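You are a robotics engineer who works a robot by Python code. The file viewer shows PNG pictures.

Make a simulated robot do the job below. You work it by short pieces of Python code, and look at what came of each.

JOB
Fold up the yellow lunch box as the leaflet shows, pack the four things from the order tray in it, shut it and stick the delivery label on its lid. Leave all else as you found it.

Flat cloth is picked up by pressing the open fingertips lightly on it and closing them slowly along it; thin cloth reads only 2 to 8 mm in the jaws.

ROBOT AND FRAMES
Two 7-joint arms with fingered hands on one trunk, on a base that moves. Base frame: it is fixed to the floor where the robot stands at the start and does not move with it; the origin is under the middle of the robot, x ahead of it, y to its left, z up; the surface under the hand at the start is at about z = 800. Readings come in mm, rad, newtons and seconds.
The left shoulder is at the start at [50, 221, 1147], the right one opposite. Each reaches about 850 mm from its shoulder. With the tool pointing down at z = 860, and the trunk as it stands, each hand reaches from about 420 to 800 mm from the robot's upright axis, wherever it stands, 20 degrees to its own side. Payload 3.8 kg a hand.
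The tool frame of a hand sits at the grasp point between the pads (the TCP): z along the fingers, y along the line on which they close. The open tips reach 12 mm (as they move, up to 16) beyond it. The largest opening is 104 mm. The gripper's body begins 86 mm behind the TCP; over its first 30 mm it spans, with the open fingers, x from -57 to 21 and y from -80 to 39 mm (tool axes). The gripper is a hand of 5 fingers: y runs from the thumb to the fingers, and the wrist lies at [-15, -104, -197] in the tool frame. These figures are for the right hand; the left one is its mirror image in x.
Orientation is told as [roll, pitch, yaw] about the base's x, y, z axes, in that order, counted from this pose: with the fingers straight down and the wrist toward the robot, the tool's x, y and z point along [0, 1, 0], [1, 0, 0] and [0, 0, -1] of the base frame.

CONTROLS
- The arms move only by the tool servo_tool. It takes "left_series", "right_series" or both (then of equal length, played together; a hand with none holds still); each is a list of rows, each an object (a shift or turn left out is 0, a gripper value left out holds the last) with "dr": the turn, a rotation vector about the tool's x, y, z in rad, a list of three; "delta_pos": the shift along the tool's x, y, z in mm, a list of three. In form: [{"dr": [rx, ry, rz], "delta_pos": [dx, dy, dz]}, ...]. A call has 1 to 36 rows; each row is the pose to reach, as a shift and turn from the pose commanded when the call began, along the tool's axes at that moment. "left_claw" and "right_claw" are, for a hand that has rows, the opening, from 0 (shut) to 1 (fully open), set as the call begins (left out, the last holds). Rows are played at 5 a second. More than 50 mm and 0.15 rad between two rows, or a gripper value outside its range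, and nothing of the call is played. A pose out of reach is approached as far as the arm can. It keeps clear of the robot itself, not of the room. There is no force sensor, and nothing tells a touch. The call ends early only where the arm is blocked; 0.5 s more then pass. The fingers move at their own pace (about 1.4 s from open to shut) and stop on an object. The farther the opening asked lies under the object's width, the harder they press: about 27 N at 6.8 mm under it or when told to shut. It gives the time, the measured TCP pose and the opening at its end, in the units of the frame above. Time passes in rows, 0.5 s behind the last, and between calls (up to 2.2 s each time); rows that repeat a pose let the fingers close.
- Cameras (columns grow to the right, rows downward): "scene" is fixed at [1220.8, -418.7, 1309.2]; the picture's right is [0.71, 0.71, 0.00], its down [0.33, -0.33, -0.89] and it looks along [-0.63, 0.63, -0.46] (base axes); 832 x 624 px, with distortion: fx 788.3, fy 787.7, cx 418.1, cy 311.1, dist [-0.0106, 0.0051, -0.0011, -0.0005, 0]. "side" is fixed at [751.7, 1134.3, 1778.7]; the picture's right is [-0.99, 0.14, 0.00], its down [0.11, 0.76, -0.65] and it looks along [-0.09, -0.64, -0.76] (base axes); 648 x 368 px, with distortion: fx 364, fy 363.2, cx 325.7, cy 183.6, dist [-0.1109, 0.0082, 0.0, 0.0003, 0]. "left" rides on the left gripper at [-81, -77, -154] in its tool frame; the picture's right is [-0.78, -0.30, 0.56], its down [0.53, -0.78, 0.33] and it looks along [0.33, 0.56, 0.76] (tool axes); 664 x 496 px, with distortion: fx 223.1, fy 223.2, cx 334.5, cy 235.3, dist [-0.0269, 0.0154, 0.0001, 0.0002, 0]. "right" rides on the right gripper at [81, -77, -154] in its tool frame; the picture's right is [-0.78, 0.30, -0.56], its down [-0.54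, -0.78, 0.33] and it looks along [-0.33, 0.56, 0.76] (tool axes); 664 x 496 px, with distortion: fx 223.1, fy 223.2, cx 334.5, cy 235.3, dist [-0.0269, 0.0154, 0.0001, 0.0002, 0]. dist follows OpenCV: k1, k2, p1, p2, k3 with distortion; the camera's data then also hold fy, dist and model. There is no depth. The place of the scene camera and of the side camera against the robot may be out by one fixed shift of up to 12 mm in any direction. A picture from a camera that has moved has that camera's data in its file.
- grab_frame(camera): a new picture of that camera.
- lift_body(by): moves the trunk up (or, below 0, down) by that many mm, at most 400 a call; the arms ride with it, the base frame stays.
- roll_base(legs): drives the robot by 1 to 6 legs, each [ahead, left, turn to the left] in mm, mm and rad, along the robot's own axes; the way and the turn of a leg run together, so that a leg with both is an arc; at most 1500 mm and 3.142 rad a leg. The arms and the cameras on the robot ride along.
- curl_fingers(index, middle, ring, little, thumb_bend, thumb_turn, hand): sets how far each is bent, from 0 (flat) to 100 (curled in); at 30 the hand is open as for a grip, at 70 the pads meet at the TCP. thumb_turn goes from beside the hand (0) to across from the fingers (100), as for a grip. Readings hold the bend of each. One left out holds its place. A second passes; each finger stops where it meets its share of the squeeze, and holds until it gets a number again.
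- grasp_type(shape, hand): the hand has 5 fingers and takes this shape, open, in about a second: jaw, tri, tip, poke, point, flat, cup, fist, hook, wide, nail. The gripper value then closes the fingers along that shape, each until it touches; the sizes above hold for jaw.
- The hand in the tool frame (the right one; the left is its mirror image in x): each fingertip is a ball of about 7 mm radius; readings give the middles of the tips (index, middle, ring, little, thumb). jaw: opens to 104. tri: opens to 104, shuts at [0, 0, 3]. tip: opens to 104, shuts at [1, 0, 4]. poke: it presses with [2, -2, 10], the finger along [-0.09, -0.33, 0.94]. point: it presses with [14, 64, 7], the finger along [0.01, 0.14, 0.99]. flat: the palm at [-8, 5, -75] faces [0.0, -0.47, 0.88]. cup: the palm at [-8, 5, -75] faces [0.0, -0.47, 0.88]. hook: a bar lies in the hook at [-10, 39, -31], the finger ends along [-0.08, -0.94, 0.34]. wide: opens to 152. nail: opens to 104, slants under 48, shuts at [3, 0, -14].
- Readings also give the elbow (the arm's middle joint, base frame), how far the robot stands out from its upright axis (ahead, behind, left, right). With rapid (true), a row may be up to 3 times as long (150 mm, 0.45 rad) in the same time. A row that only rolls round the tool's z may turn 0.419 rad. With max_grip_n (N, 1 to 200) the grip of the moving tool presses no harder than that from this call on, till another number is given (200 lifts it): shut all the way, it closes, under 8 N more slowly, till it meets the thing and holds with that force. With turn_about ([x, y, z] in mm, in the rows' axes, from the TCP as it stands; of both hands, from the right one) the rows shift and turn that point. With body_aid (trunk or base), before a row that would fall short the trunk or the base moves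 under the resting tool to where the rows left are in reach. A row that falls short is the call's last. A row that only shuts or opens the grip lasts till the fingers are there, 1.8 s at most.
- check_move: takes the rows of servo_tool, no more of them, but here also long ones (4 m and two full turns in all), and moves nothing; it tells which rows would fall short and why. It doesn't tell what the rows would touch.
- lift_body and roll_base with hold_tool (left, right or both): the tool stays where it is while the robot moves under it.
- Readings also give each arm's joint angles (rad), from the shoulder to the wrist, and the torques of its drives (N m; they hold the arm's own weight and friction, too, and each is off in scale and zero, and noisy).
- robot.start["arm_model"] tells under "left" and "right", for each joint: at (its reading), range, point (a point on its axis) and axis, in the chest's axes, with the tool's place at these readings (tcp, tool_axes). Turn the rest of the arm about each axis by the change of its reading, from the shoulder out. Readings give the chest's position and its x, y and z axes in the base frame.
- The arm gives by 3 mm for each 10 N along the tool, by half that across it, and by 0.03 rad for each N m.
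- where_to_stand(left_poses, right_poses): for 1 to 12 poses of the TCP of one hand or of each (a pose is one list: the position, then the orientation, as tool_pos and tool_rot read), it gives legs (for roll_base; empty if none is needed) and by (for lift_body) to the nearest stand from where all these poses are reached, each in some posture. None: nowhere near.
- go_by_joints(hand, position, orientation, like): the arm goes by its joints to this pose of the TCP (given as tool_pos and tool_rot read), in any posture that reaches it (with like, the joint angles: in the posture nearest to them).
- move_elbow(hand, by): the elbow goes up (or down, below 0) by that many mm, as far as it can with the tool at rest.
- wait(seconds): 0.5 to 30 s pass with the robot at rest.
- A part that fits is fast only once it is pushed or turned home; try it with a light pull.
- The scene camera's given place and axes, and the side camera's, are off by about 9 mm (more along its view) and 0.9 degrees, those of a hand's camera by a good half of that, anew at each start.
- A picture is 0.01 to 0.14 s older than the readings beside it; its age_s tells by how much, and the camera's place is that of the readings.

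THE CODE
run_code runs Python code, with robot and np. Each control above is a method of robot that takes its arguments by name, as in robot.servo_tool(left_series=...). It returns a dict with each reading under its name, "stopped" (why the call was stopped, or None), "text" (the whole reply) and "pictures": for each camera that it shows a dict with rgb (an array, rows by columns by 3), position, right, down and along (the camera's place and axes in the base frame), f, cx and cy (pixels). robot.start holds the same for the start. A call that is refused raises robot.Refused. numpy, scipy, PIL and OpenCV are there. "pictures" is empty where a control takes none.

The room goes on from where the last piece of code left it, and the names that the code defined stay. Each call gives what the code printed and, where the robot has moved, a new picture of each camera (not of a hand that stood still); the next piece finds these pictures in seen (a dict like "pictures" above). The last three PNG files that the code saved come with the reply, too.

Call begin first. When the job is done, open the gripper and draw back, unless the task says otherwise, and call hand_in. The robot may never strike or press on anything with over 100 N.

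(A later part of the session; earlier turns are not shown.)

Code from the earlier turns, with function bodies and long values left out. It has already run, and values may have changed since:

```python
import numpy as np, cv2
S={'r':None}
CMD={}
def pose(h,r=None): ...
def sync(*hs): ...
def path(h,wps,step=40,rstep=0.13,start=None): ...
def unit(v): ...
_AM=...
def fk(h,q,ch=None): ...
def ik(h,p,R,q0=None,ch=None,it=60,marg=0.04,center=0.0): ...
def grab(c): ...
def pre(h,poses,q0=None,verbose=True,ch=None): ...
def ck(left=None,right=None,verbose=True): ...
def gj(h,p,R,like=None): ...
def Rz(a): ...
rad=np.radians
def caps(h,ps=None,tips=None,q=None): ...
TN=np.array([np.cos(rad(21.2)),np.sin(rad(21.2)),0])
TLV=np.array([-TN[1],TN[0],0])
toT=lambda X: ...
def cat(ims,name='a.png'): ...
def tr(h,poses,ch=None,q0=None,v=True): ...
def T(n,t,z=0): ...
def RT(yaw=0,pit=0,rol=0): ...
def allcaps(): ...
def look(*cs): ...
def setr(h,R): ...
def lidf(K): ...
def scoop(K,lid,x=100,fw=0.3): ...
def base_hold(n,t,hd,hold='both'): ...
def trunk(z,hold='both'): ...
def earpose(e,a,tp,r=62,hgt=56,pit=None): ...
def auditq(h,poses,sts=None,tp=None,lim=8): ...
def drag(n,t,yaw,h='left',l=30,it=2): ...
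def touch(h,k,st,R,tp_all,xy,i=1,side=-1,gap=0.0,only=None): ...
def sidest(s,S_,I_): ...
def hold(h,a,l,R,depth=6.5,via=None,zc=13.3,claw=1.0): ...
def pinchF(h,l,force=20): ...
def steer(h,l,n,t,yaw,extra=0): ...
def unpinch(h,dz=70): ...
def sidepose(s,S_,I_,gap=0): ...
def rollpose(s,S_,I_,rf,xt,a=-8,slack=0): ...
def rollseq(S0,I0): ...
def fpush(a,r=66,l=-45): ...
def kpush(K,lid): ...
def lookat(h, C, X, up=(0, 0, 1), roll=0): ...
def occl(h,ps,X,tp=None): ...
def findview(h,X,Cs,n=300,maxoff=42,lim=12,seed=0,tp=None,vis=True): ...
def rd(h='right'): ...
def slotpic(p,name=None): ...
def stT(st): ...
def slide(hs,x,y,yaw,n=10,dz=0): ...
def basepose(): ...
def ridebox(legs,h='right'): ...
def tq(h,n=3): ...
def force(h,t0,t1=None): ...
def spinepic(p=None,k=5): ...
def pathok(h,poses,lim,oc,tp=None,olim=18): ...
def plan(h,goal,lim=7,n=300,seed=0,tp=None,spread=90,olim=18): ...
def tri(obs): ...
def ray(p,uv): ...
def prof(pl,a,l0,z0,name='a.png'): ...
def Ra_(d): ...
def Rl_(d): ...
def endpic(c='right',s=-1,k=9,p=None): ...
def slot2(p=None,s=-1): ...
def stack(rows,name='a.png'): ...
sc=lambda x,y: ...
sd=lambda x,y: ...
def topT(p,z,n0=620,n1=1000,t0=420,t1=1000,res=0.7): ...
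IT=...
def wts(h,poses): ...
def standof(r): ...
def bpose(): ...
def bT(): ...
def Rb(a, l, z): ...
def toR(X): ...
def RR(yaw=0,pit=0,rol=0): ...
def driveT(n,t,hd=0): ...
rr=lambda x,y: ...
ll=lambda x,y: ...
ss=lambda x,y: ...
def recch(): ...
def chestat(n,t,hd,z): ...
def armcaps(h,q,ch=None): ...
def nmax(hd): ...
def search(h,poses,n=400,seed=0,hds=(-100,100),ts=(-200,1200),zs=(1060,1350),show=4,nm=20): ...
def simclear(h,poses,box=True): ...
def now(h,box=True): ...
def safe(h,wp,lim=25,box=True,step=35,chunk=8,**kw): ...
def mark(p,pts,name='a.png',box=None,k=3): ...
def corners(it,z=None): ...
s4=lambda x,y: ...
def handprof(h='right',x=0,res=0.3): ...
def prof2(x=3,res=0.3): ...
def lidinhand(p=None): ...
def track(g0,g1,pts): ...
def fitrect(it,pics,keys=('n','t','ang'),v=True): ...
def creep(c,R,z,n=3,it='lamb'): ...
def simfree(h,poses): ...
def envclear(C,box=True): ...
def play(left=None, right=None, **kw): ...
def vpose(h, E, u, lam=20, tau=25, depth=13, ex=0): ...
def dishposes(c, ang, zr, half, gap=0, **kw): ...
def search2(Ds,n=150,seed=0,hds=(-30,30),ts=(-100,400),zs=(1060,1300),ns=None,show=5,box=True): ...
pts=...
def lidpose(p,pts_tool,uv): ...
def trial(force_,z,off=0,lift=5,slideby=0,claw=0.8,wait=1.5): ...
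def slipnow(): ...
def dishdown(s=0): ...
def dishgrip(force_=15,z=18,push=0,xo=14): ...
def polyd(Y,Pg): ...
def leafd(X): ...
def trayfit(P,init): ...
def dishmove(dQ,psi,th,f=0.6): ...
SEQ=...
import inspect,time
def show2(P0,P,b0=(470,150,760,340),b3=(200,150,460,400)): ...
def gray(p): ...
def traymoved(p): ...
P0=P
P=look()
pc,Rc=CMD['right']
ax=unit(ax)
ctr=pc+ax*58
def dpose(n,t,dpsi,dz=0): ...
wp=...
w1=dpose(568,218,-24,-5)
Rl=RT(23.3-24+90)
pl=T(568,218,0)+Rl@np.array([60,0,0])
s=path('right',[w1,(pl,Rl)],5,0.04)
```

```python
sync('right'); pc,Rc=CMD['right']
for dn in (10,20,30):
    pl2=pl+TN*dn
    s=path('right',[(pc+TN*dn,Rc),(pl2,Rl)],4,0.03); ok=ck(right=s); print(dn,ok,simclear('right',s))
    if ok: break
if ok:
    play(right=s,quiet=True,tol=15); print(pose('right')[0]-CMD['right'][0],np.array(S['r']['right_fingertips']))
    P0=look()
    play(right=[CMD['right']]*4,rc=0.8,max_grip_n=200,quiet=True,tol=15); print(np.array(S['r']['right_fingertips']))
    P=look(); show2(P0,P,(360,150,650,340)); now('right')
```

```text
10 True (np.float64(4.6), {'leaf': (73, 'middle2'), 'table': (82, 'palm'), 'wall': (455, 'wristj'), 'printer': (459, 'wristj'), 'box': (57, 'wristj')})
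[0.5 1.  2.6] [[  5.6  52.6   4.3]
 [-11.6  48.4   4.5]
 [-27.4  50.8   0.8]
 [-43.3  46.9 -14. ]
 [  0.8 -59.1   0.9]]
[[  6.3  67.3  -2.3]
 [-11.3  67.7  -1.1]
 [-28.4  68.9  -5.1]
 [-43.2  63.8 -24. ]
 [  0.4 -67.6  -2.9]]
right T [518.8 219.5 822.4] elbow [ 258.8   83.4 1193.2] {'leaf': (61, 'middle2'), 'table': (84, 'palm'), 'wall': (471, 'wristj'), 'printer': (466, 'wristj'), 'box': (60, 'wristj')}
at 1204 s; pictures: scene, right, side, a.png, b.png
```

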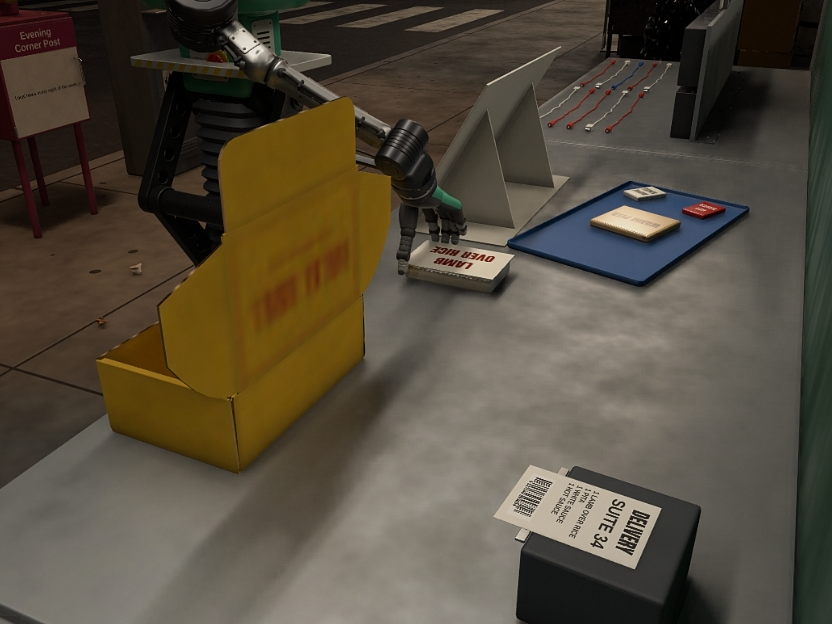

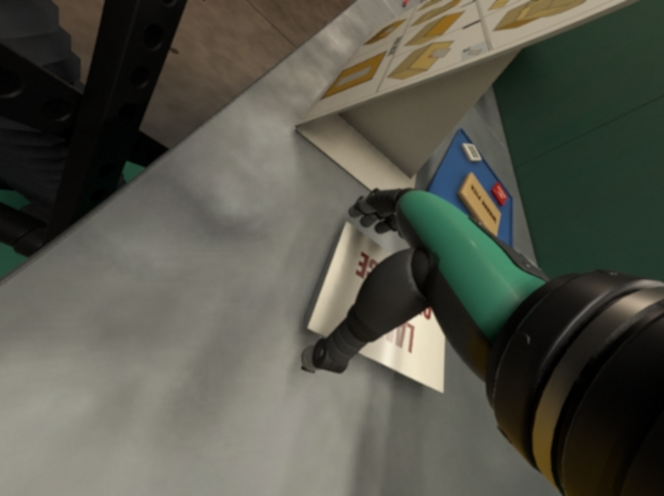

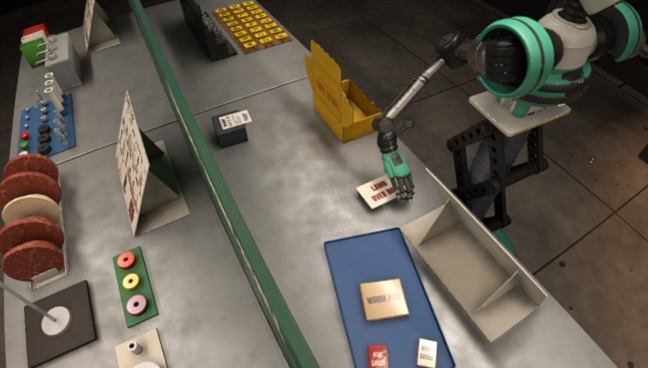

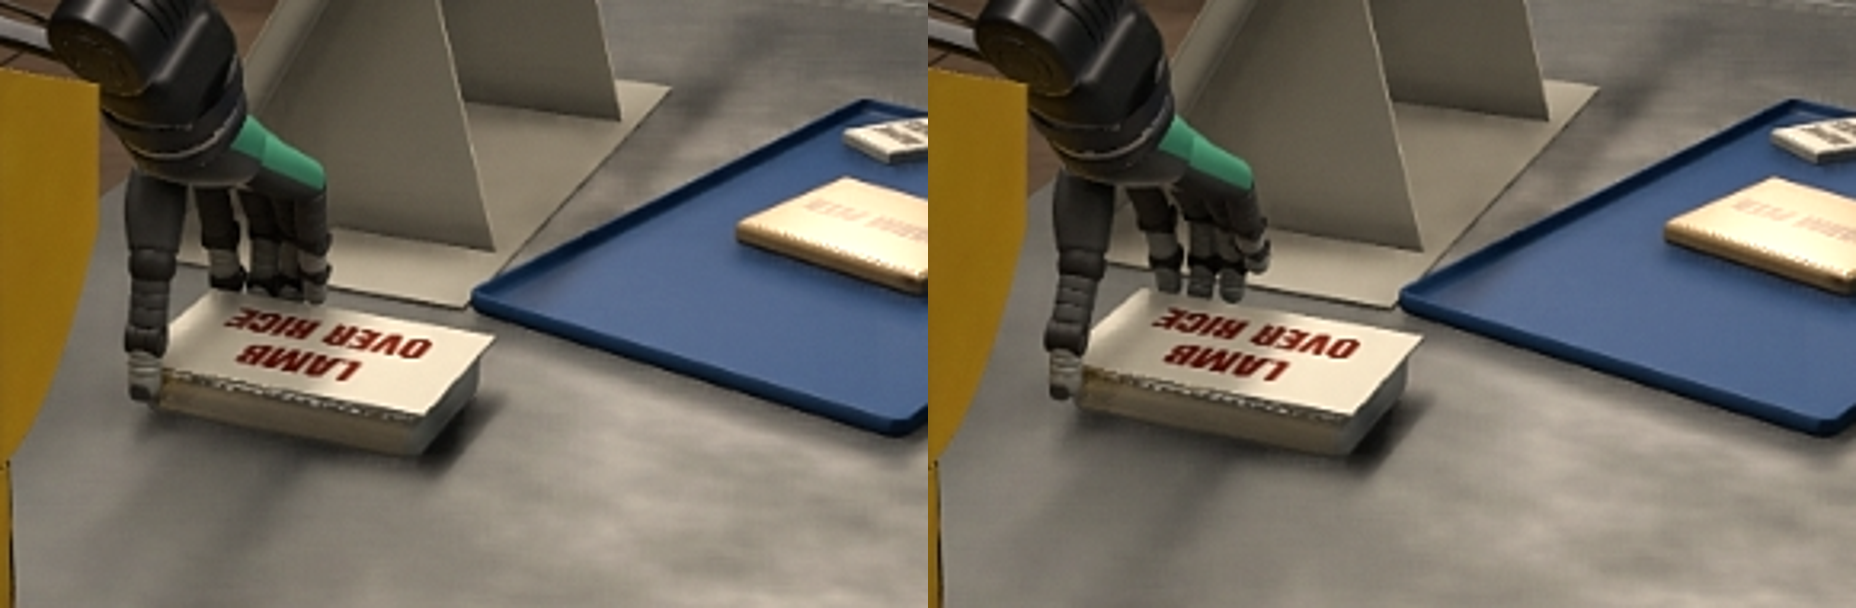

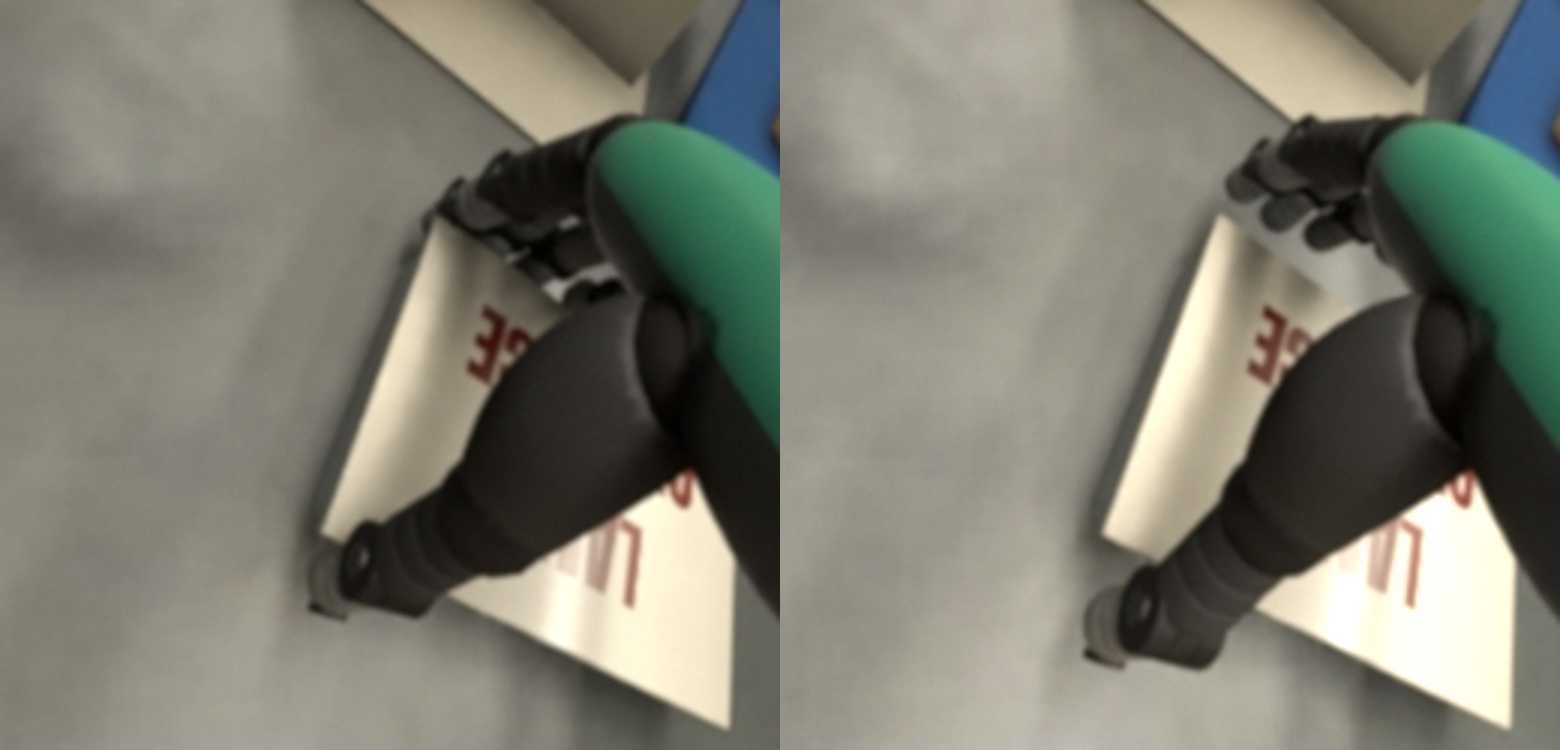

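```python
sync('right'); pc,Rc=CMD['right']
safe('right',[(pc+[0,0,50],Rc,15),(T(640,215,100),RT(85)),(T(780,330,110),RT(75))],lim=25)
P=look(); IT['lamb'].update(c=(578,218),ang=0,top=829.5)
fitrect(IT['lamb'],[P[0],P[1]])
IT['white']['c']=(782,685); IT['red']['c']=(897,635)
for k in ('pita','white','red'): fitrect(IT[k],[P[0],P[3]])
pts=sum([corners(IT[k]) for k in IT],[])
cat([mark(P[0],pts,None,[380,160,760,310],3)],'a.png'); mark(P[3],sum([corners(IT[k]) for k in ('pita','white','red')],[]),'b.png',None,4)
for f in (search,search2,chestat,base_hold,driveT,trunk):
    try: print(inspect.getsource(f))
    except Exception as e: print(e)
```

```text
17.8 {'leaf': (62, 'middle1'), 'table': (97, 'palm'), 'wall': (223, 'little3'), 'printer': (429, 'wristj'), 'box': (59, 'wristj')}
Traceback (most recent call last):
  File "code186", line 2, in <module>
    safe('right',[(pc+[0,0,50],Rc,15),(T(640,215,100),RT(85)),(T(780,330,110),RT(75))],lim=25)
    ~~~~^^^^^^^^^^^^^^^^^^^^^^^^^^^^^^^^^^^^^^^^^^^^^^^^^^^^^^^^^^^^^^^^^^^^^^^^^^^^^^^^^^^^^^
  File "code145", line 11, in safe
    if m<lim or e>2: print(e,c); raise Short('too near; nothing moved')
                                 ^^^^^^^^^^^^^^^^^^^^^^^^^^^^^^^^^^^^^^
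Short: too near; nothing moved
at 1204 s; pictures: none, as the robot has not moved
```

```python
for w in ([(pc+[0,0,15],Rc,8),(pc+[0,0,30]+TN*20,Rc,10),(T(640,225,60),RT(88)),(T(780,330,110),RT(75))],
          [(pc+[0,0,8]+TN*20,Rc,8),(pc+[0,0,30]+TN*50,Rc,10),(T(660,235,60),RT(88)),(T(780,330,110),RT(75))]):
    s=path('right',w,35,0.11); print(simclear('right',s),ck(right=s))
print(S['r']['right_joint angles'])
```

```text
CHECK: right hand would fall short: row 1, 2, 3, 4 (row 1: the arm would meet the robot's body; short by 8.0 mm and 0.0 rad; another posture of the arm reaches the last pose; with body_aid the robot looks for a place from which the rows are in reach)
right fingertips at the last pose, as now bent (base frame): [[596.0, 655.0, 913.0], [613.0, 658.0, 912.0], [630.0, 660.0, 916.0], [645.0, 657.0, 935.0], [616.0, 521.0, 914.0]]
(np.float64(8.1), {'leaf': (64, 'middle3'), 'table': (92, 'palm'), 'wall': (223, 'little3'), 'printer': (419, 'wristj'), 'box': (59, 'wristj')}) False
(np.float64(0.1), {'leaf': (62, 'middle3'), 'table': (87, 'palm'), 'wall': (223, 'little3'), 'printer': (418, 'wristj'), 'box': (56, 'wristj')}) True
[-1.152, -0.36, 0.979, 1.894, 1.635, -1.073, -1.728]
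at 1204 s; pictures: scene, side
```

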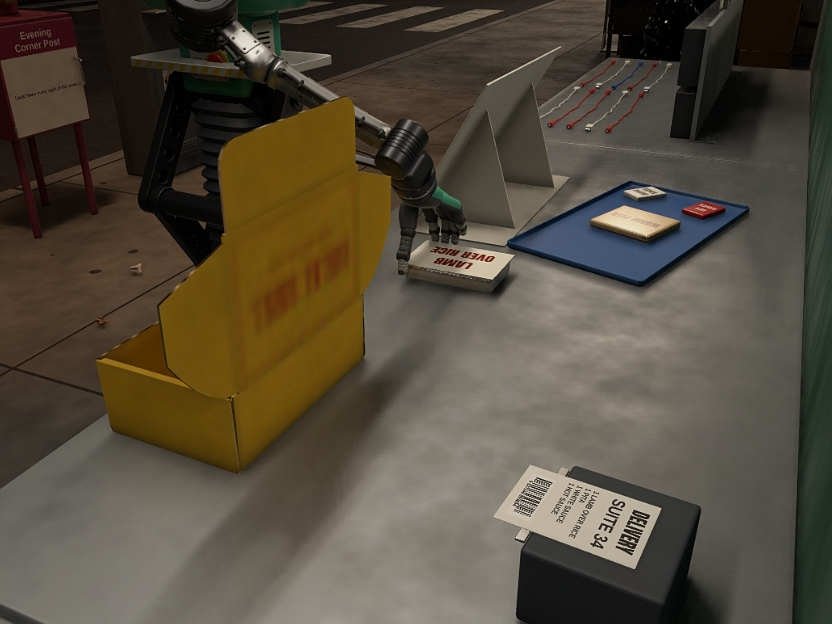

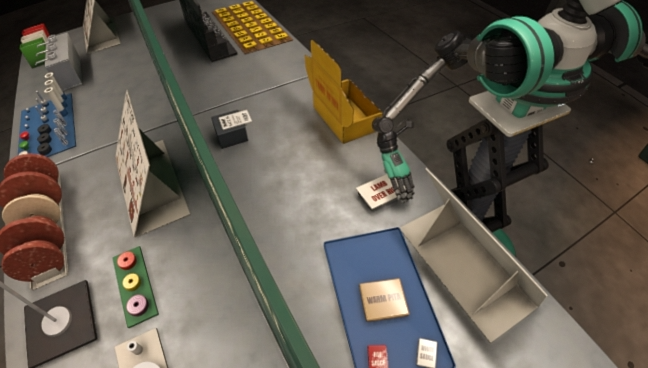

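```python
safe('right',w,lim=25)
P=look(); IT['lamb'].update(c=(578,218),ang=0,top=829.5)
fitrect(IT['lamb'],[P[0],P[1]])
IT['white']['c']=(782,685); IT['red']['c']=(897,635)
for k in ('pita','white','red'): fitrect(IT[k],[P[0],P[3]])
pts=sum([corners(IT[k]) for k in IT],[])
cat([mark(P[0],pts,None,[380,160,760,310],3)],'a.png'); mark(P[3],sum([corners(IT[k]) for k in ('pita','white','red')],[]),'b.png',None,4)
```

```text
right T [779.8 329.5 911.9] elbow [ 457.2  119.1 1145. ] {'leaf': (105, 'cam'), 'table': (174, 'palm'), 'wall': (223, 'little3'), 'printer': (489, 'wristj'), 'box': (141, 'elbow')}
{'c': (581.2, 213.2), 'ang': -0.6, 'L': 149.4, 'W': 100.2, 'top': 829.5} score 55.0
{'c': (793.1, 528.3), 'ang': -21.7, 'L': 117.4, 'W': 106.9, 'top': 815.4} score 51.7
{'c': (778.0, 696.7), 'ang': 45.7, 'L': 69.0, 'W': 48.0, 'top': 816.0} score 36.6
{'c': (893.7, 643.3), 'ang': 61.5, 'L': 71.0, 'W': 45.0, 'top': 816.0} score 36.9
at 1209 s; pictures: scene, right, side, a.png, b.png
```

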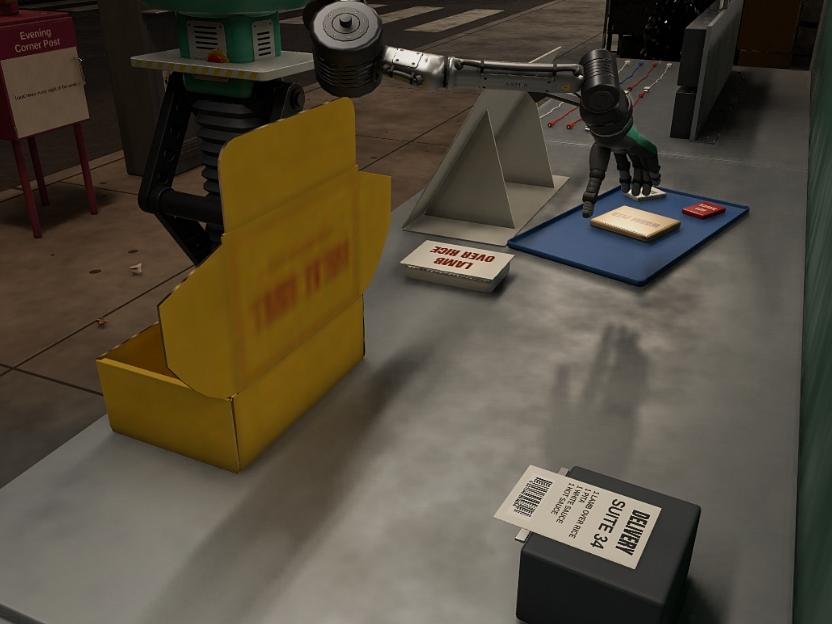

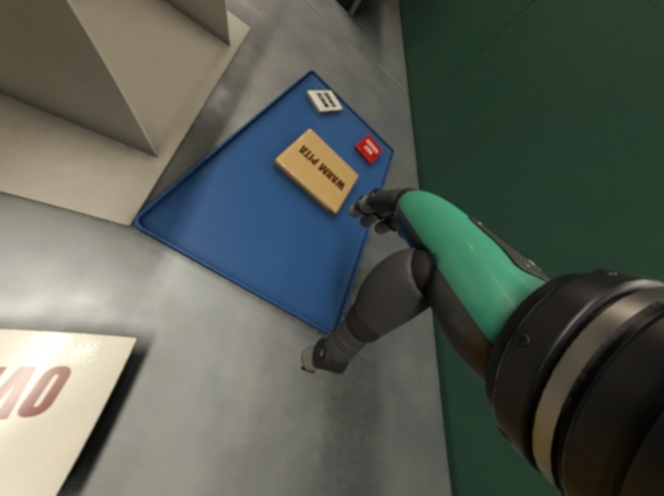

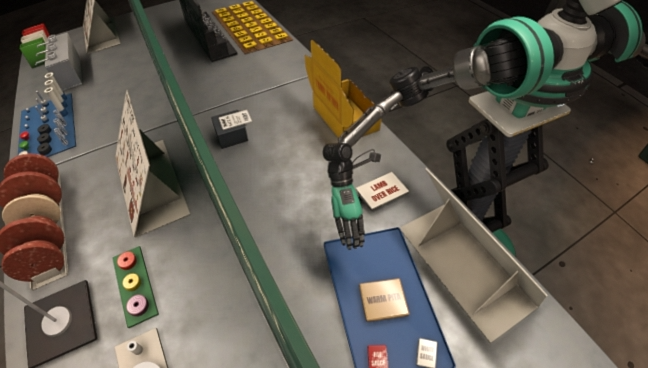

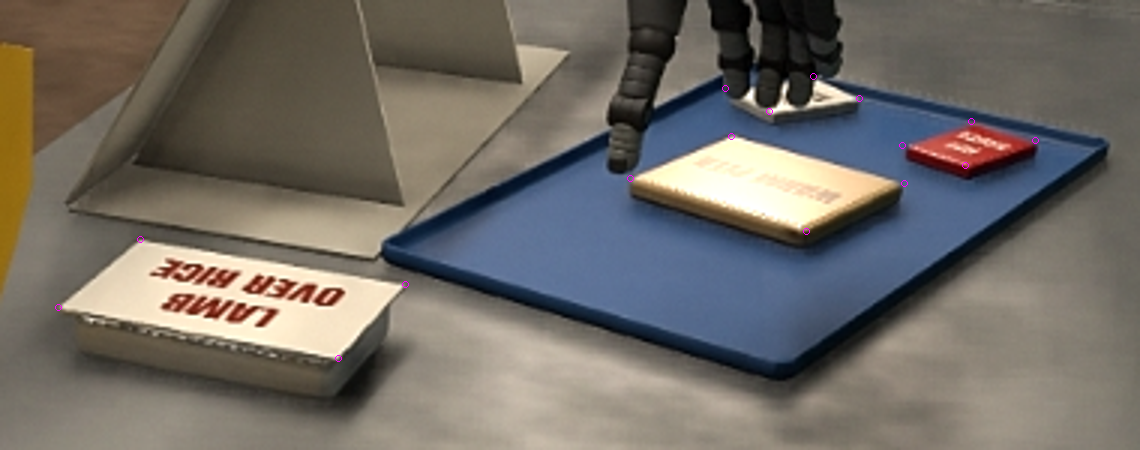

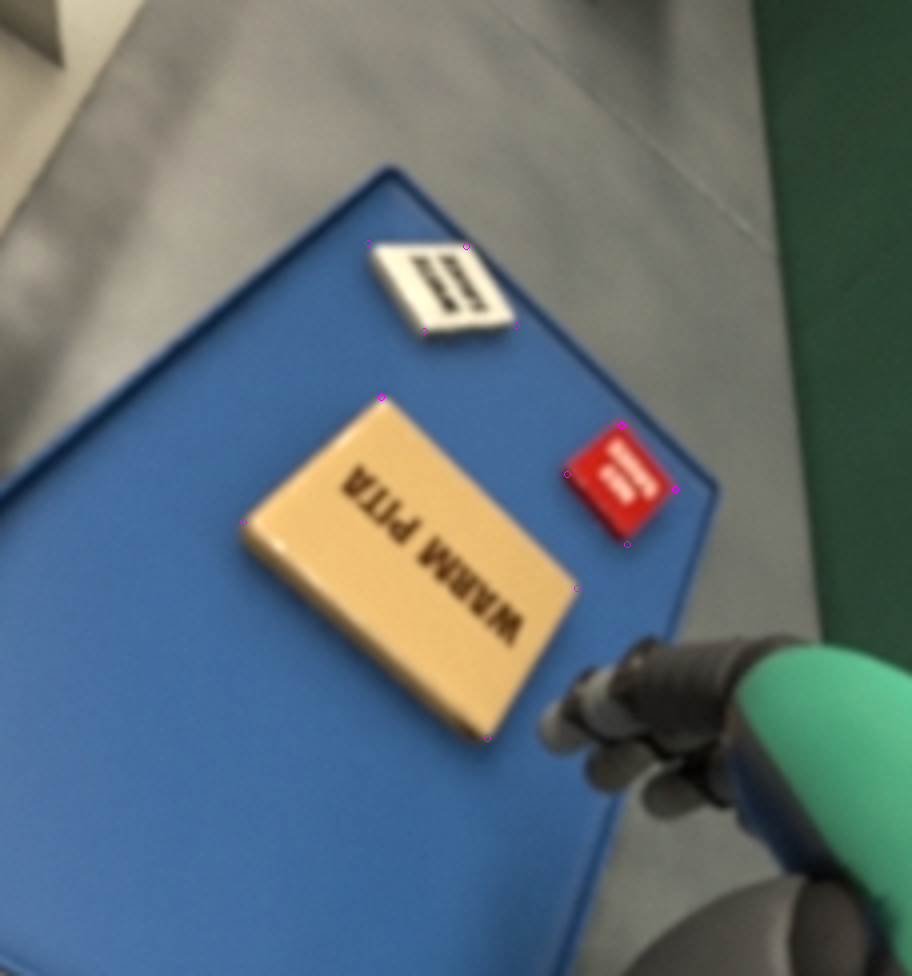

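```python
def gp(k,yaw,dz=0,xo=0):
    R=RT(yaw); return (T(*IT[k]['c'],13+dz)+R@np.array([xo,0,0]),R)
for k,yaw in (('pita',68.3),('white',45.7),('white',135.7),('red',61.5),('red',151.5)):
    ps=[gp(k,yaw,45),gp(k,yaw)]
    s=path('right',ps,30,0.1); print(k,yaw,simclear('right',s))
    t0=time.time(); r=search('right',ps,n=60,hds=(80,92),ts=(250,640),zs=(1260,1345),show=3,nm=22); print(time.time()-t0)
```

```text
pita 68.3 (np.float64(0.0), {'leaf': (-14, 'fore'), 'table': (75, 'palm'), 'wall': (204, 'little3'), 'printer': (514, 'wristj'), 'box': (145, 'elbow')})
right 129 (169, 266, 88, 1261, 75, np.float64(0.68)) [ 0.6  1.9 -1.5  1.7  0.6 -0.   1.3]
right 129 (132, 339, 85, 1313, 75, np.float64(0.52)) [ 1.   1.8 -2.   1.5  0.6  0.1  1.2]
right 129 (138, 340, 85, 1264, 75, np.float64(0.65)) [ 0.7  1.9 -1.7  1.6  0.7  0.1  1.1]
4.964125394821167
white 45.7 (np.float64(0.0), {'leaf': (-42, 'fore'), 'table': (75, 'palm'), 'wall': (207, 'little3'), 'printer': (517, 'wristj'), 'box': (146, 'elbow')})
right 115 (164, 367, 90, 1296, 61, np.float64(0.88)) [ 0.2  1.7 -1.   1.6  0.5 -0.4  1.8]
right 115 (152, 512, 80, 1315, 61, np.float64(0.78)) [ 0.4  1.7 -1.3  1.7  0.1 -0.4  2. ]
right 115 (154, 518, 88, 1293, 61, np.float64(0.53)) [ 0.8  1.9 -1.9  1.8 -0.1 -0.3  2.2]
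5.163102865219116
white 135.7 (np.float64(58.9), {'leaf': (6, 'elbow'), 'table': (75, 'palm'), 'wall': (152, 'wristj'), 'printer': (513, 'wristj'), 'box': (143, 'elbow')})
right 108 (157, 458, 81, 1274, 75, np.float64(0.28)) [ 0.4  1.5 -1.   1.1  2.6 -1.1 -1.9]
right 103 (177, 404, 89, 1337, 75, np.float64(0.23)) [ 0.3  1.3 -1.   0.9  2.6 -1.  -1.9]
right 100 (158, 476, 81, 1276, 75, np.float64(0.21)) [ 0.5  1.5 -1.1  1.1  2.7 -1.  -1.9]
5.510675668716431
red 61.5 (np.float64(4.6), {'leaf': (-24, 'elbow'), 'table': (75, 'palm'), 'wall': (99, 'little3'), 'printer': (512, 'wristj'), 'box': (144, 'elbow')})
right 129 (164, 367, 90, 1296, 75, np.float64(0.91)) [-0.2  1.7 -0.9  1.1  0.4  0.2  1.7]
right 129 (152, 512, 80, 1315, 75, np.float64(0.94)) [ 0.1  1.6 -1.2  1.1  0.5  0.3  1.4]
right 129 (185, 381, 91, 1273, 75, np.float64(0.78)) [ 0.2  1.8 -1.3  1.4  0.7  0.2  1.4]
5.238292694091797
red 151.5 (np.float64(162.0), {'leaf': (39, 'elbow'), 'table': (75, 'palm'), 'wall': (38, 'wrist'), 'printer': (507, 'wristj'), 'box': (142, 'elbow')})
0.8856680393218994
at 1209 s; pictures: none, as the robot has not moved
```

```python
print(_AM['right']['rng'])
def selfmotion(h,ps,q0,sgn,n=200,st=0.04,ch=None):
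    q=np.array(q0,float); out=[]; prev=None
    for k in range(n):
        p,R,pts,axs=fk(h,q,ch); J=np.array([np.r_[np.cross(axs[i],p-pts[i])/300,axs[i]] for i in range(7)]).T
        v=np.linalg.svd(J)[2][-1]
        if prev is None:
            e1=fk(h,q+0.01*v,ch)[2][3][2]-pts[3][2]; v=v*np.sign(e1)*sgn
        elif v@prev<0: v=-v
        prev=v; q2,e,er=ik(h,ps[0],ps[1],q+st*v,ch=ch,it=8,marg=0.0)
        if e>1 or np.linalg.norm(q2-q)<st*0.3: break
        q=q2; out.append(q.copy())
    return out
q0=S['r']['right_joint angles']
for sg in (1,-1):
    o=selfmotion('right',CMD['right'],q0,sg); print(sg,len(o))
    for q in o[::max(1,len(o)//12)]+o[-1:]:
        print(q.round(2).tolist(),toT(fk('right',q)[2][3]).round(),min((v[0],k,v[1]) for k,v in envclear(armcaps('right',q)).items()))
```

```text
[[-1.2  3. ]
 [-0.4  2.6]
 [-2.6  2.6]
 [ 0.   2.5]
 [-2.9  2.9]
 [-2.   2. ]
 [-3.   3. ]]
1 200
[-0.9, 0.32, 1.23, 1.6, 1.49, -1.13, -1.04] [ 459.  116. 1147.] (141, 'box', 'elbow')
[-1.19, 0.45, 1.07, 1.6, 1.8, -0.86, -1.06] [ 488.   89. 1215.] (150, 'box', 'elbow')
[-1.15, 0.43, 1.1, 1.6, 1.75, -0.9, -1.05] [ 483.   91. 1205.] (149, 'box', 'elbow')
[-1.17, 0.44, 1.08, 1.6, 1.77, -0.88, -1.06] [ 485.   90. 1210.] (149, 'box', 'elbow')
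[-1.19, 0.45, 1.08, 1.6, 1.8, -0.86, -1.06] [ 488.   89. 1215.] (150, 'box', 'elbow')
[-1.15, 0.43, 1.1, 1.6, 1.75, -0.9, -1.05] [ 483.   91. 1205.] (149, 'box', 'elbow')
[-1.17, 0.44, 1.08, 1.6, 1.77, -0.88, -1.06] [ 485.   90. 1210.] (149, 'box', 'elbow')
[-1.19, 0.45, 1.08, 1.6, 1.8, -0.86, -1.06] [ 488.   89. 1215.] (150, 'box', 'elbow')
[-1.15, 0.43, 1.1, 1.6, 1.75, -0.9, -1.05] [ 483.   91. 1205.] (149, 'box', 'elbow')
[-1.17, 0.44, 1.08, 1.6, 1.77, -0.88, -1.06] [ 485.   90. 1210.] (149, 'box', 'elbow')
[-1.19, 0.45, 1.08, 1.6, 1.8, -0.86, -1.06] [ 488.   89. 1215.] (150, 'box', 'elbow')
[-1.15, 0.43, 1.1, 1.6, 1.75, -0.9, -1.05] [ 483.   91. 1205.] (149, 'box', 'elbow')
[-1.17, 0.44, 1.08, 1.6, 1.77, -0.88, -1.06] [ 485.   90. 1210.] (149, 'box', 'elbow')
[-1.19, 0.45, 1.08, 1.6, 1.8, -0.86, -1.06] [ 488.   89. 1215.] (150, 'box', 'elbow')
-1 200
[-0.85, 0.31, 1.25, 1.6, 1.45, -1.17, -1.04] [ 456.  122. 1137.] (141, 'box', 'elbow')
[-0.49, 0.23, 1.47, 1.6, 1.12, -1.48, -1.14] [ 441.  193. 1074.] (106, 'leaf', 'fore')
[-0.12, 0.24, 1.7, 1.6, 0.76, -1.74, -1.32] [ 449.  281. 1045.] (49, 'leaf', 'fore')
[0.21, 0.31, 1.9, 1.6, 0.37, -1.9, -1.58] [ 475.  365. 1053.] (-12, 'leaf', 'fore')
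[0.53, 0.44, 2.06, 1.6, -0.05, -1.95, -1.88] [ 511.  431. 1091.] (-13, 'leaf', 'fore')
[0.84, 0.61, 2.18, 1.6, -0.46, -1.87, -2.18] [ 553.  471. 1154.] (21, 'leaf', 'elbow')
[1.19, 0.81, 2.25, 1.6, -0.84, -1.69, -2.42] [ 594.  476. 1232.] (99, 'leaf', 'elbow')
[1.62, 1.01, 2.19, 1.6, -1.16, -1.45, -2.58] [ 624.  446. 1306.] (143, 'leaf', 'fore')
[2.1, 1.15, 1.99, 1.6, -1.4, -1.22, -2.65] [ 638.  399. 1355.] (164, 'leaf', 'fore')
[2.6, 1.2, 1.7, 1.6, -1.59, -1.04, -2.67] [ 640.  353. 1383.] (170, 'leaf', 'wristj')
[2.97, 1.2, 1.47, 1.6, -1.72, -0.93, -2.65] [ 638.  321. 1395.] (170, 'leaf', 'wristj')
[3.12, 1.2, 1.38, 1.6, -1.78, -0.88, -2.64] [ 637.  307. 1398.] (170, 'leaf', 'wristj')
[3.09, 1.2, 1.4, 1.6, -1.77, -0.89, -2.65] [ 637.  309. 1397.] (170, 'leaf', 'wristj')
[2.97, 1.2, 1.47, 1.6, -1.72, -0.93, -2.65] [ 638.  321. 1395.] (170, 'leaf', 'wristj')
at 1209 s; pictures: none, as the robot has not moved
```

```python
QH=[0.6,1.8,-1.6,1.5,0.6,-0.1,1.3]
ch=chestat(150,367,88,1315)
for k,yaw in (('pita',68.3),('white',45.7),('red',61.5)):
    ps=[gp(k,yaw,60),gp(k,yaw)]; W,M,Q=tr('right',ps,ch,QH); print(k,[envclear(armcaps('right',q,ch)+caps('right',p_)) for q,p_ in zip(Q,ps)])
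pz=(T(760,250,280),RT(70))
s=path('right',[pz],35,0.11); print(simclear('right',s),ck(right=s)); qa=pre('right',s)[1][-1]
for tgt in [pz,(T(760,350,280),RT(68)),(T(800,400,300),RT(60)),(T(760,450,250),RT(60))]:
    W,M,Q=tr('right',[tgt],None,QH); qb=Q[0]
    X=np.array([toT(fk('right',qa+(qb-qa)*f)[0]) for f in np.linspace(0,1,9)]); print(X.round().tolist())
print(S['r']['text'][-600:]); print({k:v for k,v in S['r'].items() if 'stands' in k or 'out' in k})
```

```text
right err 0.1 margin 0.35 elbow z 1310 [1.2, 2.0, -2.2, 1.6, 0.3, 0.1, 1.3] [1.0, 1.7, -2.2, 1.5, 1.4, 0.3, 0.4]
pita [{'leaf': (80, 'cam'), 'table': (135, 'palm'), 'wall': (204, 'little3'), 'printer': (665, 'wristj'), 'box': (353, 'elbow')}, {'leaf': (89, 'cam'), 'table': (75, 'palm'), 'wall': (204, 'little3'), 'printer': (652, 'wristj'), 'box': (390, 'elbow')}]
right err 0.0 margin 0.96 elbow z 1258 [0.6, 1.6, -1.4, 1.6, 0.6, -0.5, 1.5] [0.5, 1.4, -1.4, 1.4, 0.5, -0.4, 1.7]
white [{'leaf': (56, 'cam'), 'table': (135, 'palm'), 'wall': (207, 'little3'), 'printer': (733, 'elbow'), 'box': (415, 'shoulder2')}, {'leaf': (65, 'cam'), 'table': (75, 'palm'), 'wall': (207, 'little3'), 'printer': (731, 'elbow'), 'box': (409, 'elbow')}]
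right err 0.1 margin 0.69 elbow z 1206 [-0.3, 1.5, -0.5, 1.0, -0.5, 0.3, 2.3] [0.0, 1.2, -0.6, 0.8, -0.7, 0.4, 2.3]
red [{'leaf': (162, 'elbow'), 'table': (135, 'palm'), 'wall': (99, 'little3'), 'printer': (720, 'elbow'), 'box': (400, 'elbow')}, {'leaf': (89, 'elbow'), 'table': (75, 'palm'), 'wall': (99, 'little3'), 'printer': (700, 'elbow'), 'box': (370, 'elbow')}]
(np.float64(0.0), {'leaf': (114, 'cam'), 'table': (200, 'palm'), 'wall': (225, 'little3'), 'printer': (494, 'wristj'), 'box': (145, 'elbow')}) True
right worst [0.01, 0.0, 5.0] q end [-0.81, 0.26, 1.79, 1.83, 1.44, -1.69, -0.87]
right err 0.0 margin 0.14 elbow z 1520 [0.1, 2.4, -2.0, 1.8, 1.1, 1.0, 0.7] [0.1, 2.4, -2.0, 1.8, 1.1, 1.0, 0.7]
[[760.0, 250.0, 1080.0], [777.0, 477.0, 1051.0], [706.0, 656.0, 1030.0], [607.0, 743.0, 990.0], [549.0, 738.0, 928.0], [569.0, 663.0, 876.0], [650.0, 543.0, 878.0], [735.0, 398.0, 953.0], [760.0, 250.0, 1080.0]]
right err 0.0 margin 0.05 elbow z 1538 [-0.1, 2.5, -1.7, 2.0, 1.2, 0.9, 0.8] [-0.1, 2.5, -1.7, 2.0, 1.2, 0.9, 0.8]
[[760.0, 250.0, 1080.0], [777.0, 473.0, 1067.0], [706.0, 650.0, 1059.0], [602.0, 741.0, 1026.0], [531.0, 744.0, 968.0], [534.0, 682.0, 913.0], [605.0, 584.0, 902.0], [700.0, 469.0, 961.0], [760.0, 350.0, 1080.0]]
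right err 7.2 margin 0.04 elbow z 1540 [0.0, 2.5, -1.6, 1.9, 1.1, 0.6, 1.1] [0.0, 2.5, -1.6, 1.9, 1.1, 0.6, 1.1]
[[760.0, 250.0, 1080.0], [781.0, 466.0, 1070.0], [722.0, 642.0, 1069.0], [632.0, 743.0, 1049.0], [571.0, 766.0, 1003.0], [576.0, 727.0, 955.0], [645.0, 645.0, 942.0], [740.0, 533.0, 991.0], [803.0, 400.0, 1096.0]]
right err 0.0 margin 0.12 elbow z 1503 [0.5, 2.4, -1.5, 2.1, 0.7, 0.2, 1.3] [0.5, 2.4, -1.5, 2.1, 0.7, 0.2, 1.3]
[[760.0, 250.0, 1080.0], [776.0, 466.0, 1072.0], [722.0, 644.0, 1092.0], [638.0, 755.0, 1103.0], [577.0, 796.0, 1085.0], [575.0, 780.0, 1048.0], [632.0, 713.0, 1021.0], [712.0, 599.0, 1024.0], [760.0, 450.0, 1050.0]]
6.3, 67.3, -2.3], [-11.3, 67.7, -1.1], [-28.4, 68.9, -5.1], [-43.2, 63.8, -24.0], [-0.2, -67.8, -4.0]]
right_joint angles: [-0.878, 0.316, 1.244, 1.595, 1.484, -1.154, -1.051]
right_joint torques: [-6.2, 6.62, 7.3, 4.18, 0.76, 0.46, -0.1]
right_elbow: [383.2, 276.4, 1145.0]
right joints allow a turn about the tool's z of: [4.887, -2.269]
trunk travel left (down, up): [-390.0, 67.0]
robot x, y, heading: [2.1, 357.5, 1.866]
stands out: [490.0, 368.0, 563.0, 711.0]
chest position: [11.9, 333.0, 1318.7]
chest axes: [[-0.2939, 0.9557, -0.0129], [-0.9558, -0.294, -0.0001], [-0.0039, 0.0123, 0.9999]]
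{"right joints allow a turn about the tool's z of": [4.887, -2.269], 'stands out': [490.0, 368.0, 563.0, 711.0]}
at 1209 s; pictures: scene, side
```

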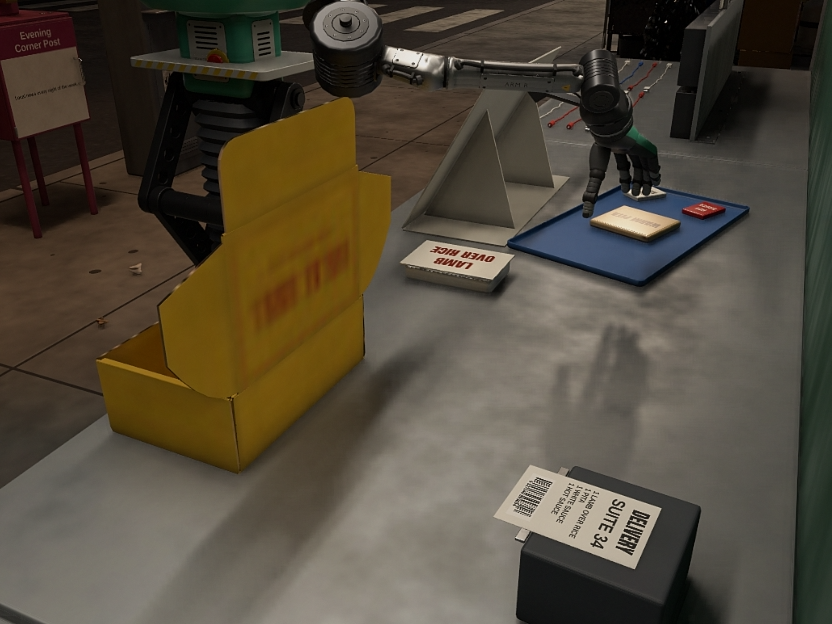

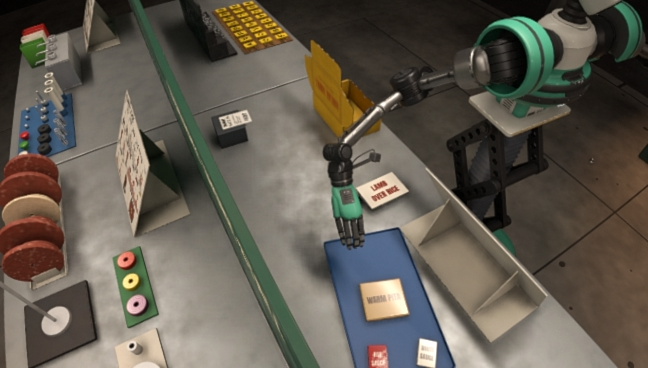

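```python
pz=(T(720,330,250),RT(55))
s=path('right',[pz],35,0.11); print(simclear('right',s)); qa=pre('right',s)[1][-1]
for tb in (180,100,20):
    q=qa.copy(); mc=999
    for t_ in np.linspace(332,tb,10):
        ch=chestat(131,t_,86,1318); q,e,er=ik('right',*pz,q,ch=ch,center=0.05); c=envclear(armcaps('right',q,ch)); mc=min(mc,min(v[0] for v in c.values()))
    print('tb',tb,e,q.round(2),mc)
    o=selfmotion('right',pz,q,1,n=130,ch=ch)
    for q in o[::13]: print('  ',q.round(2).tolist(),toT(fk('right',q,ch)[2][3]).round(),min((v[0],k,v[1]) for k,v in envclear(armcaps('right',q,ch)).items()))
```

```text
(np.float64(0.0), {'leaf': (92, 'cam'), 'table': (200, 'palm'), 'wall': (231, 'little3'), 'printer': (509, 'wristj'), 'box': (150, 'elbow')})
right worst [0.01, 0.0, 4.0] q end [-0.66, 0.08, 1.61, 2.19, 1.14, -1.56, -0.48]
tb 180 0.007757736842825585 [-0.5  0.3  1.2  2.2  0.9 -1.5 -0.1] 67
   [-0.57, 0.34, 1.23, 2.21, 0.88, -1.49, -0.09] [ 467.   32. 1091.] (66, 'box', 'elbow')
   [-0.92, 0.46, 1.23, 2.21, 1.04, -1.23, 0.1] [ 493.  -27. 1163.] (41, 'box', 'elbow')
   [-1.15, 0.53, 1.26, 2.21, 1.12, -1.06, 0.2] [ 508.  -48. 1217.] (52, 'box', 'elbow')
   [-1.18, 0.54, 1.26, 2.21, 1.13, -1.04, 0.21] [ 510.  -50. 1223.] (55, 'box', 'elbow')
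   [-1.21, 0.55, 1.27, 2.21, 1.13, -1.02, 0.22] [ 512.  -51. 1230.] (59, 'box', 'elbow')
   [-1.15, 0.53, 1.26, 2.21, 1.12, -1.06, 0.2] [ 508.  -48. 1217.] (52, 'box', 'elbow')
   [-1.18, 0.54, 1.26, 2.21, 1.13, -1.04, 0.21] [ 510.  -50. 1223.] (55, 'box', 'elbow')
   [-1.21, 0.55, 1.27, 2.21, 1.13, -1.02, 0.22] [ 512.  -51. 1230.] (59, 'box', 'elbow')
   [-1.15, 0.53, 1.26, 2.21, 1.12, -1.06, 0.2] [ 508.  -48. 1217.] (52, 'box', 'elbow')
   [-1.18, 0.54, 1.26, 2.21, 1.13, -1.04, 0.21] [ 510.  -50. 1223.] (55, 'box', 'elbow')
tb 100 0.005808475757960354 [-0.5  0.5  1.   2.1  0.8 -1.5  0.1] 27
   [-0.47, 0.53, 1.01, 2.12, 0.76, -1.46, 0.1] [ 514.  -12. 1099.] (26, 'box', 'elbow')
   [-0.82, 0.7, 1.06, 2.12, 0.92, -1.23, 0.3] [ 549.  -59. 1169.] (-9, 'box', 'elbow')
   [-1.2, 0.83, 1.19, 2.12, 1.03, -1.01, 0.47] [ 574.  -78. 1246.] (50, 'box', 'elbow')
   [-1.15, 0.82, 1.17, 2.12, 1.02, -1.03, 0.45] [ 572.  -78. 1237.] (42, 'box', 'elbow')
   [-1.18, 0.83, 1.18, 2.12, 1.03, -1.02, 0.47] [ 574.  -78. 1243.] (47, 'box', 'elbow')
   [-1.21, 0.84, 1.19, 2.12, 1.04, -1.0, 0.48] [ 575.  -79. 1249.] (53, 'box', 'elbow')
   [-1.15, 0.82, 1.17, 2.12, 1.02, -1.03, 0.45] [ 572.  -78. 1237.] (42, 'box', 'elbow')
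   [-1.18, 0.83, 1.18, 2.12, 1.03, -1.02, 0.47] [ 574.  -78. 1243.] (47, 'box', 'elbow')
   [-1.21, 0.84, 1.19, 2.12, 1.04, -1.0, 0.48] [ 575.  -79. 1249.] (53, 'box', 'elbow')
   [-1.15, 0.82, 1.17, 2.12, 1.02, -1.03, 0.45] [ 572.  -78. 1237.] (42, 'box', 'elbow')
tb 20 0.003705913602476315 [-0.3  0.7  0.8  2.   0.7 -1.4  0.3] -22
   [-0.33, 0.74, 0.76, 1.97, 0.7, -1.4, 0.28] [ 559.  -46. 1120.] (-26, 'box', 'elbow')
   [-0.67, 0.95, 0.84, 1.97, 0.87, -1.21, 0.48] [ 596.  -79. 1188.] (-2, 'box', 'elbow')
   [-1.05, 1.1, 1.03, 1.97, 0.97, -1.03, 0.63] [ 617.  -89. 1251.] (61, 'box', 'elbow')
   [-1.15, 1.13, 1.09, 1.97, 0.99, -0.99, 0.66] [ 620.  -89. 1265.] (75, 'box', 'elbow')
   [-1.18, 1.13, 1.11, 1.97, 1.0, -0.98, 0.67] [ 621.  -88. 1269.] (79, 'box', 'elbow')
   [-1.21, 1.14, 1.13, 1.97, 1.01, -0.97, 0.68] [ 621.  -88. 1273.] (83, 'box', 'elbow')
   [-1.15, 1.13, 1.09, 1.97, 0.99, -0.99, 0.66] [ 620.  -89. 1265.] (75, 'box', 'elbow')
   [-1.18, 1.13, 1.11, 1.97, 1.0, -0.98, 0.67] [ 621.  -88. 1269.] (79, 'box', 'elbow')
   [-1.21, 1.14, 1.13, 1.97, 1.01, -0.97, 0.68] [ 621.  -88. 1273.] (83, 'box', 'elbow')
   [-1.15, 1.13, 1.09, 1.97, 0.99, -0.99, 0.66] [ 620.  -89. 1265.] (75, 'box', 'elbow')
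at 1209 s; pictures: none, as the robot has not moved
```

```python
safe('right',[(T(740,220,250),RT(62))],lim=40)
driveT(-360,350,86); sync()
now('right'); print(S['r']['stands out'])
b,hd=bT(); tg=(T(b[0]+640,b[1]+80,200),RT(60)); W,M,Q=tr('right',[tg],None,QH)
```

```text
right T [ 740.9  218.  1050.3] elbow [ 396.1  108.1 1131.6] {'leaf': (193, 'index2'), 'table': (264, 'elbow'), 'wall': (252, 'little3'), 'printer': (480, 'thumb3'), 'box': (161, 'fore')}
base [-456.9, 194.1, 1.871]
(array([-355.8,  346.2]), np.float64(86.00040346897703)) None
right T [ 250.5  234.7 1051.6] elbow [ -93.   124.9 1133.1] {'leaf': (227, 'ring3'), 'table': (328, 'palm'), 'wall': (743, 'little3'), 'printer': (790, 'little2'), 'box': (331, 'thumb3')}
[491.0, 370.0, 564.0, 687.0]
right err 0.0 margin 0.21 elbow z 1454 [0.7, 2.4, -1.8, 1.9, 0.4, 0.2, 1.4] [0.7, 2.4, -1.8, 1.9, 0.4, 0.2, 1.4]
at 1215 s; pictures: scene, right, left, side
```

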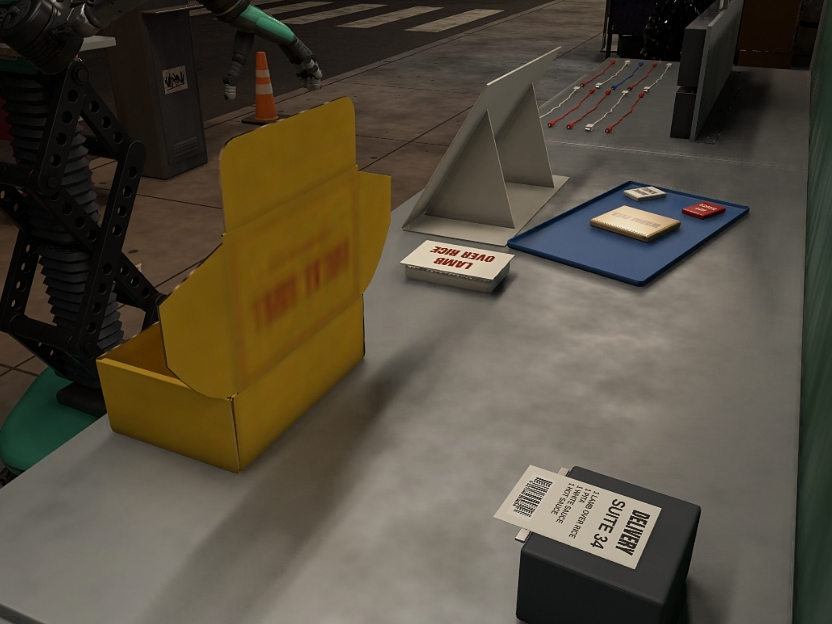

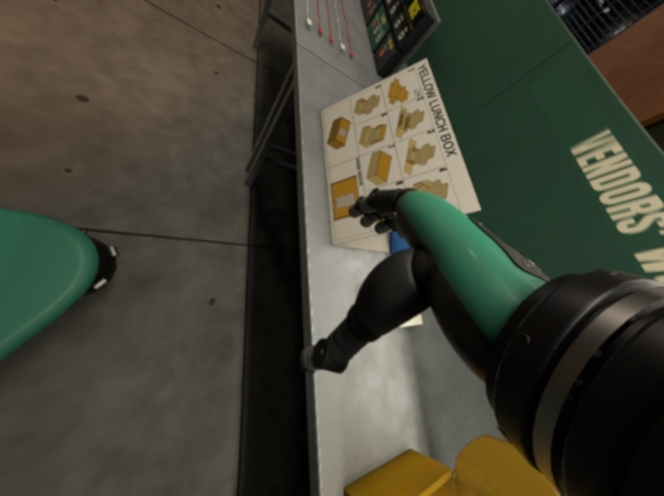

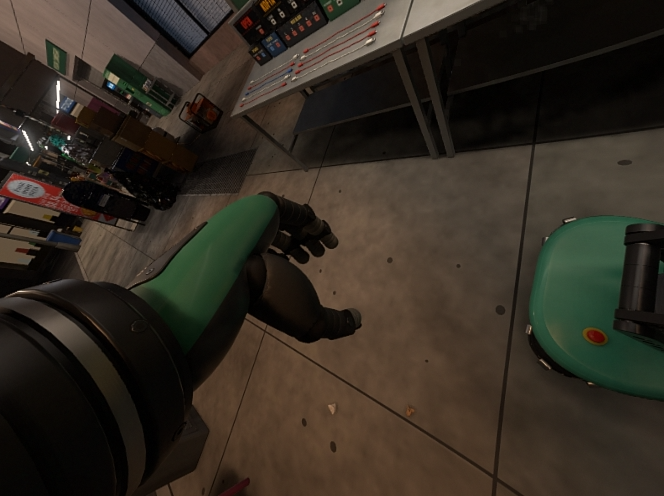

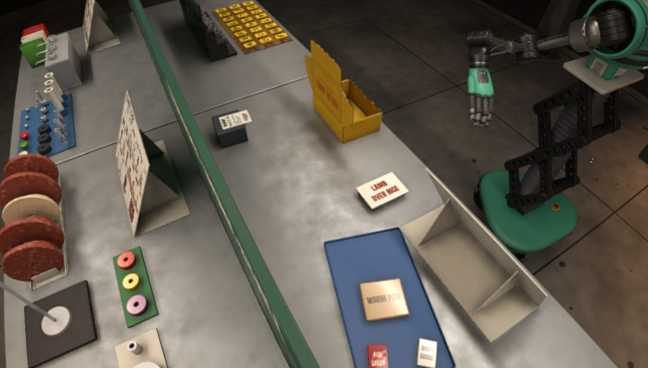

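```python
a=(T(b[0]+520,b[1]+170,250),RT(60)); s=path('right',[a],35,0.11); print(simclear('right',s),ck(right=s))
tg=(T(b[0]+520,b[1]+330,220),RT(60)); W,M,Q=tr('right',[tg],None,QH)
safe('right',[a],lim=60)
try: gj('right',*tg,like=Q[0])
except robot.Refused as e: print('refused',e)
now('right')
```

```text
(np.float64(0.0), {'leaf': (228, 'ring3'), 'table': (330, 'palm'), 'wall': (752, 'little3'), 'printer': (815, 'wristj'), 'box': (358, 'thumb3')}) True
right err 0.0 margin 0.43 elbow z 1395 [0.5, 1.9, -1.0, 2.1, 0.9, -0.6, 1.2] [0.5, 1.9, -1.0, 2.1, 0.9, -0.6, 1.2]
right T [ 164.3  518.4 1050.2] elbow [ -48.6  192.9 1089.2] {'leaf': (288, 'ring3'), 'table': (354, 'palm'), 'wall': (827, 'little3'), 'printer': (981, 'elbow'), 'box': (482, 'elbow')}
right [-91.5, 689.7, 1019.4] [0.52, 1.934, -1.04, 2.093, 0.864, -0.6, 1.253] 
right T [ 164.1  676.1 1019.4] elbow [ 142.2  301.5 1396. ] {'leaf': (273, 'ring3'), 'table': (327, 'palm'), 'wall': (827, 'little3'), 'printer': (991, 'elbow'), 'box': (574, 'elbow')}
at 1221 s; pictures: scene, right, side
```

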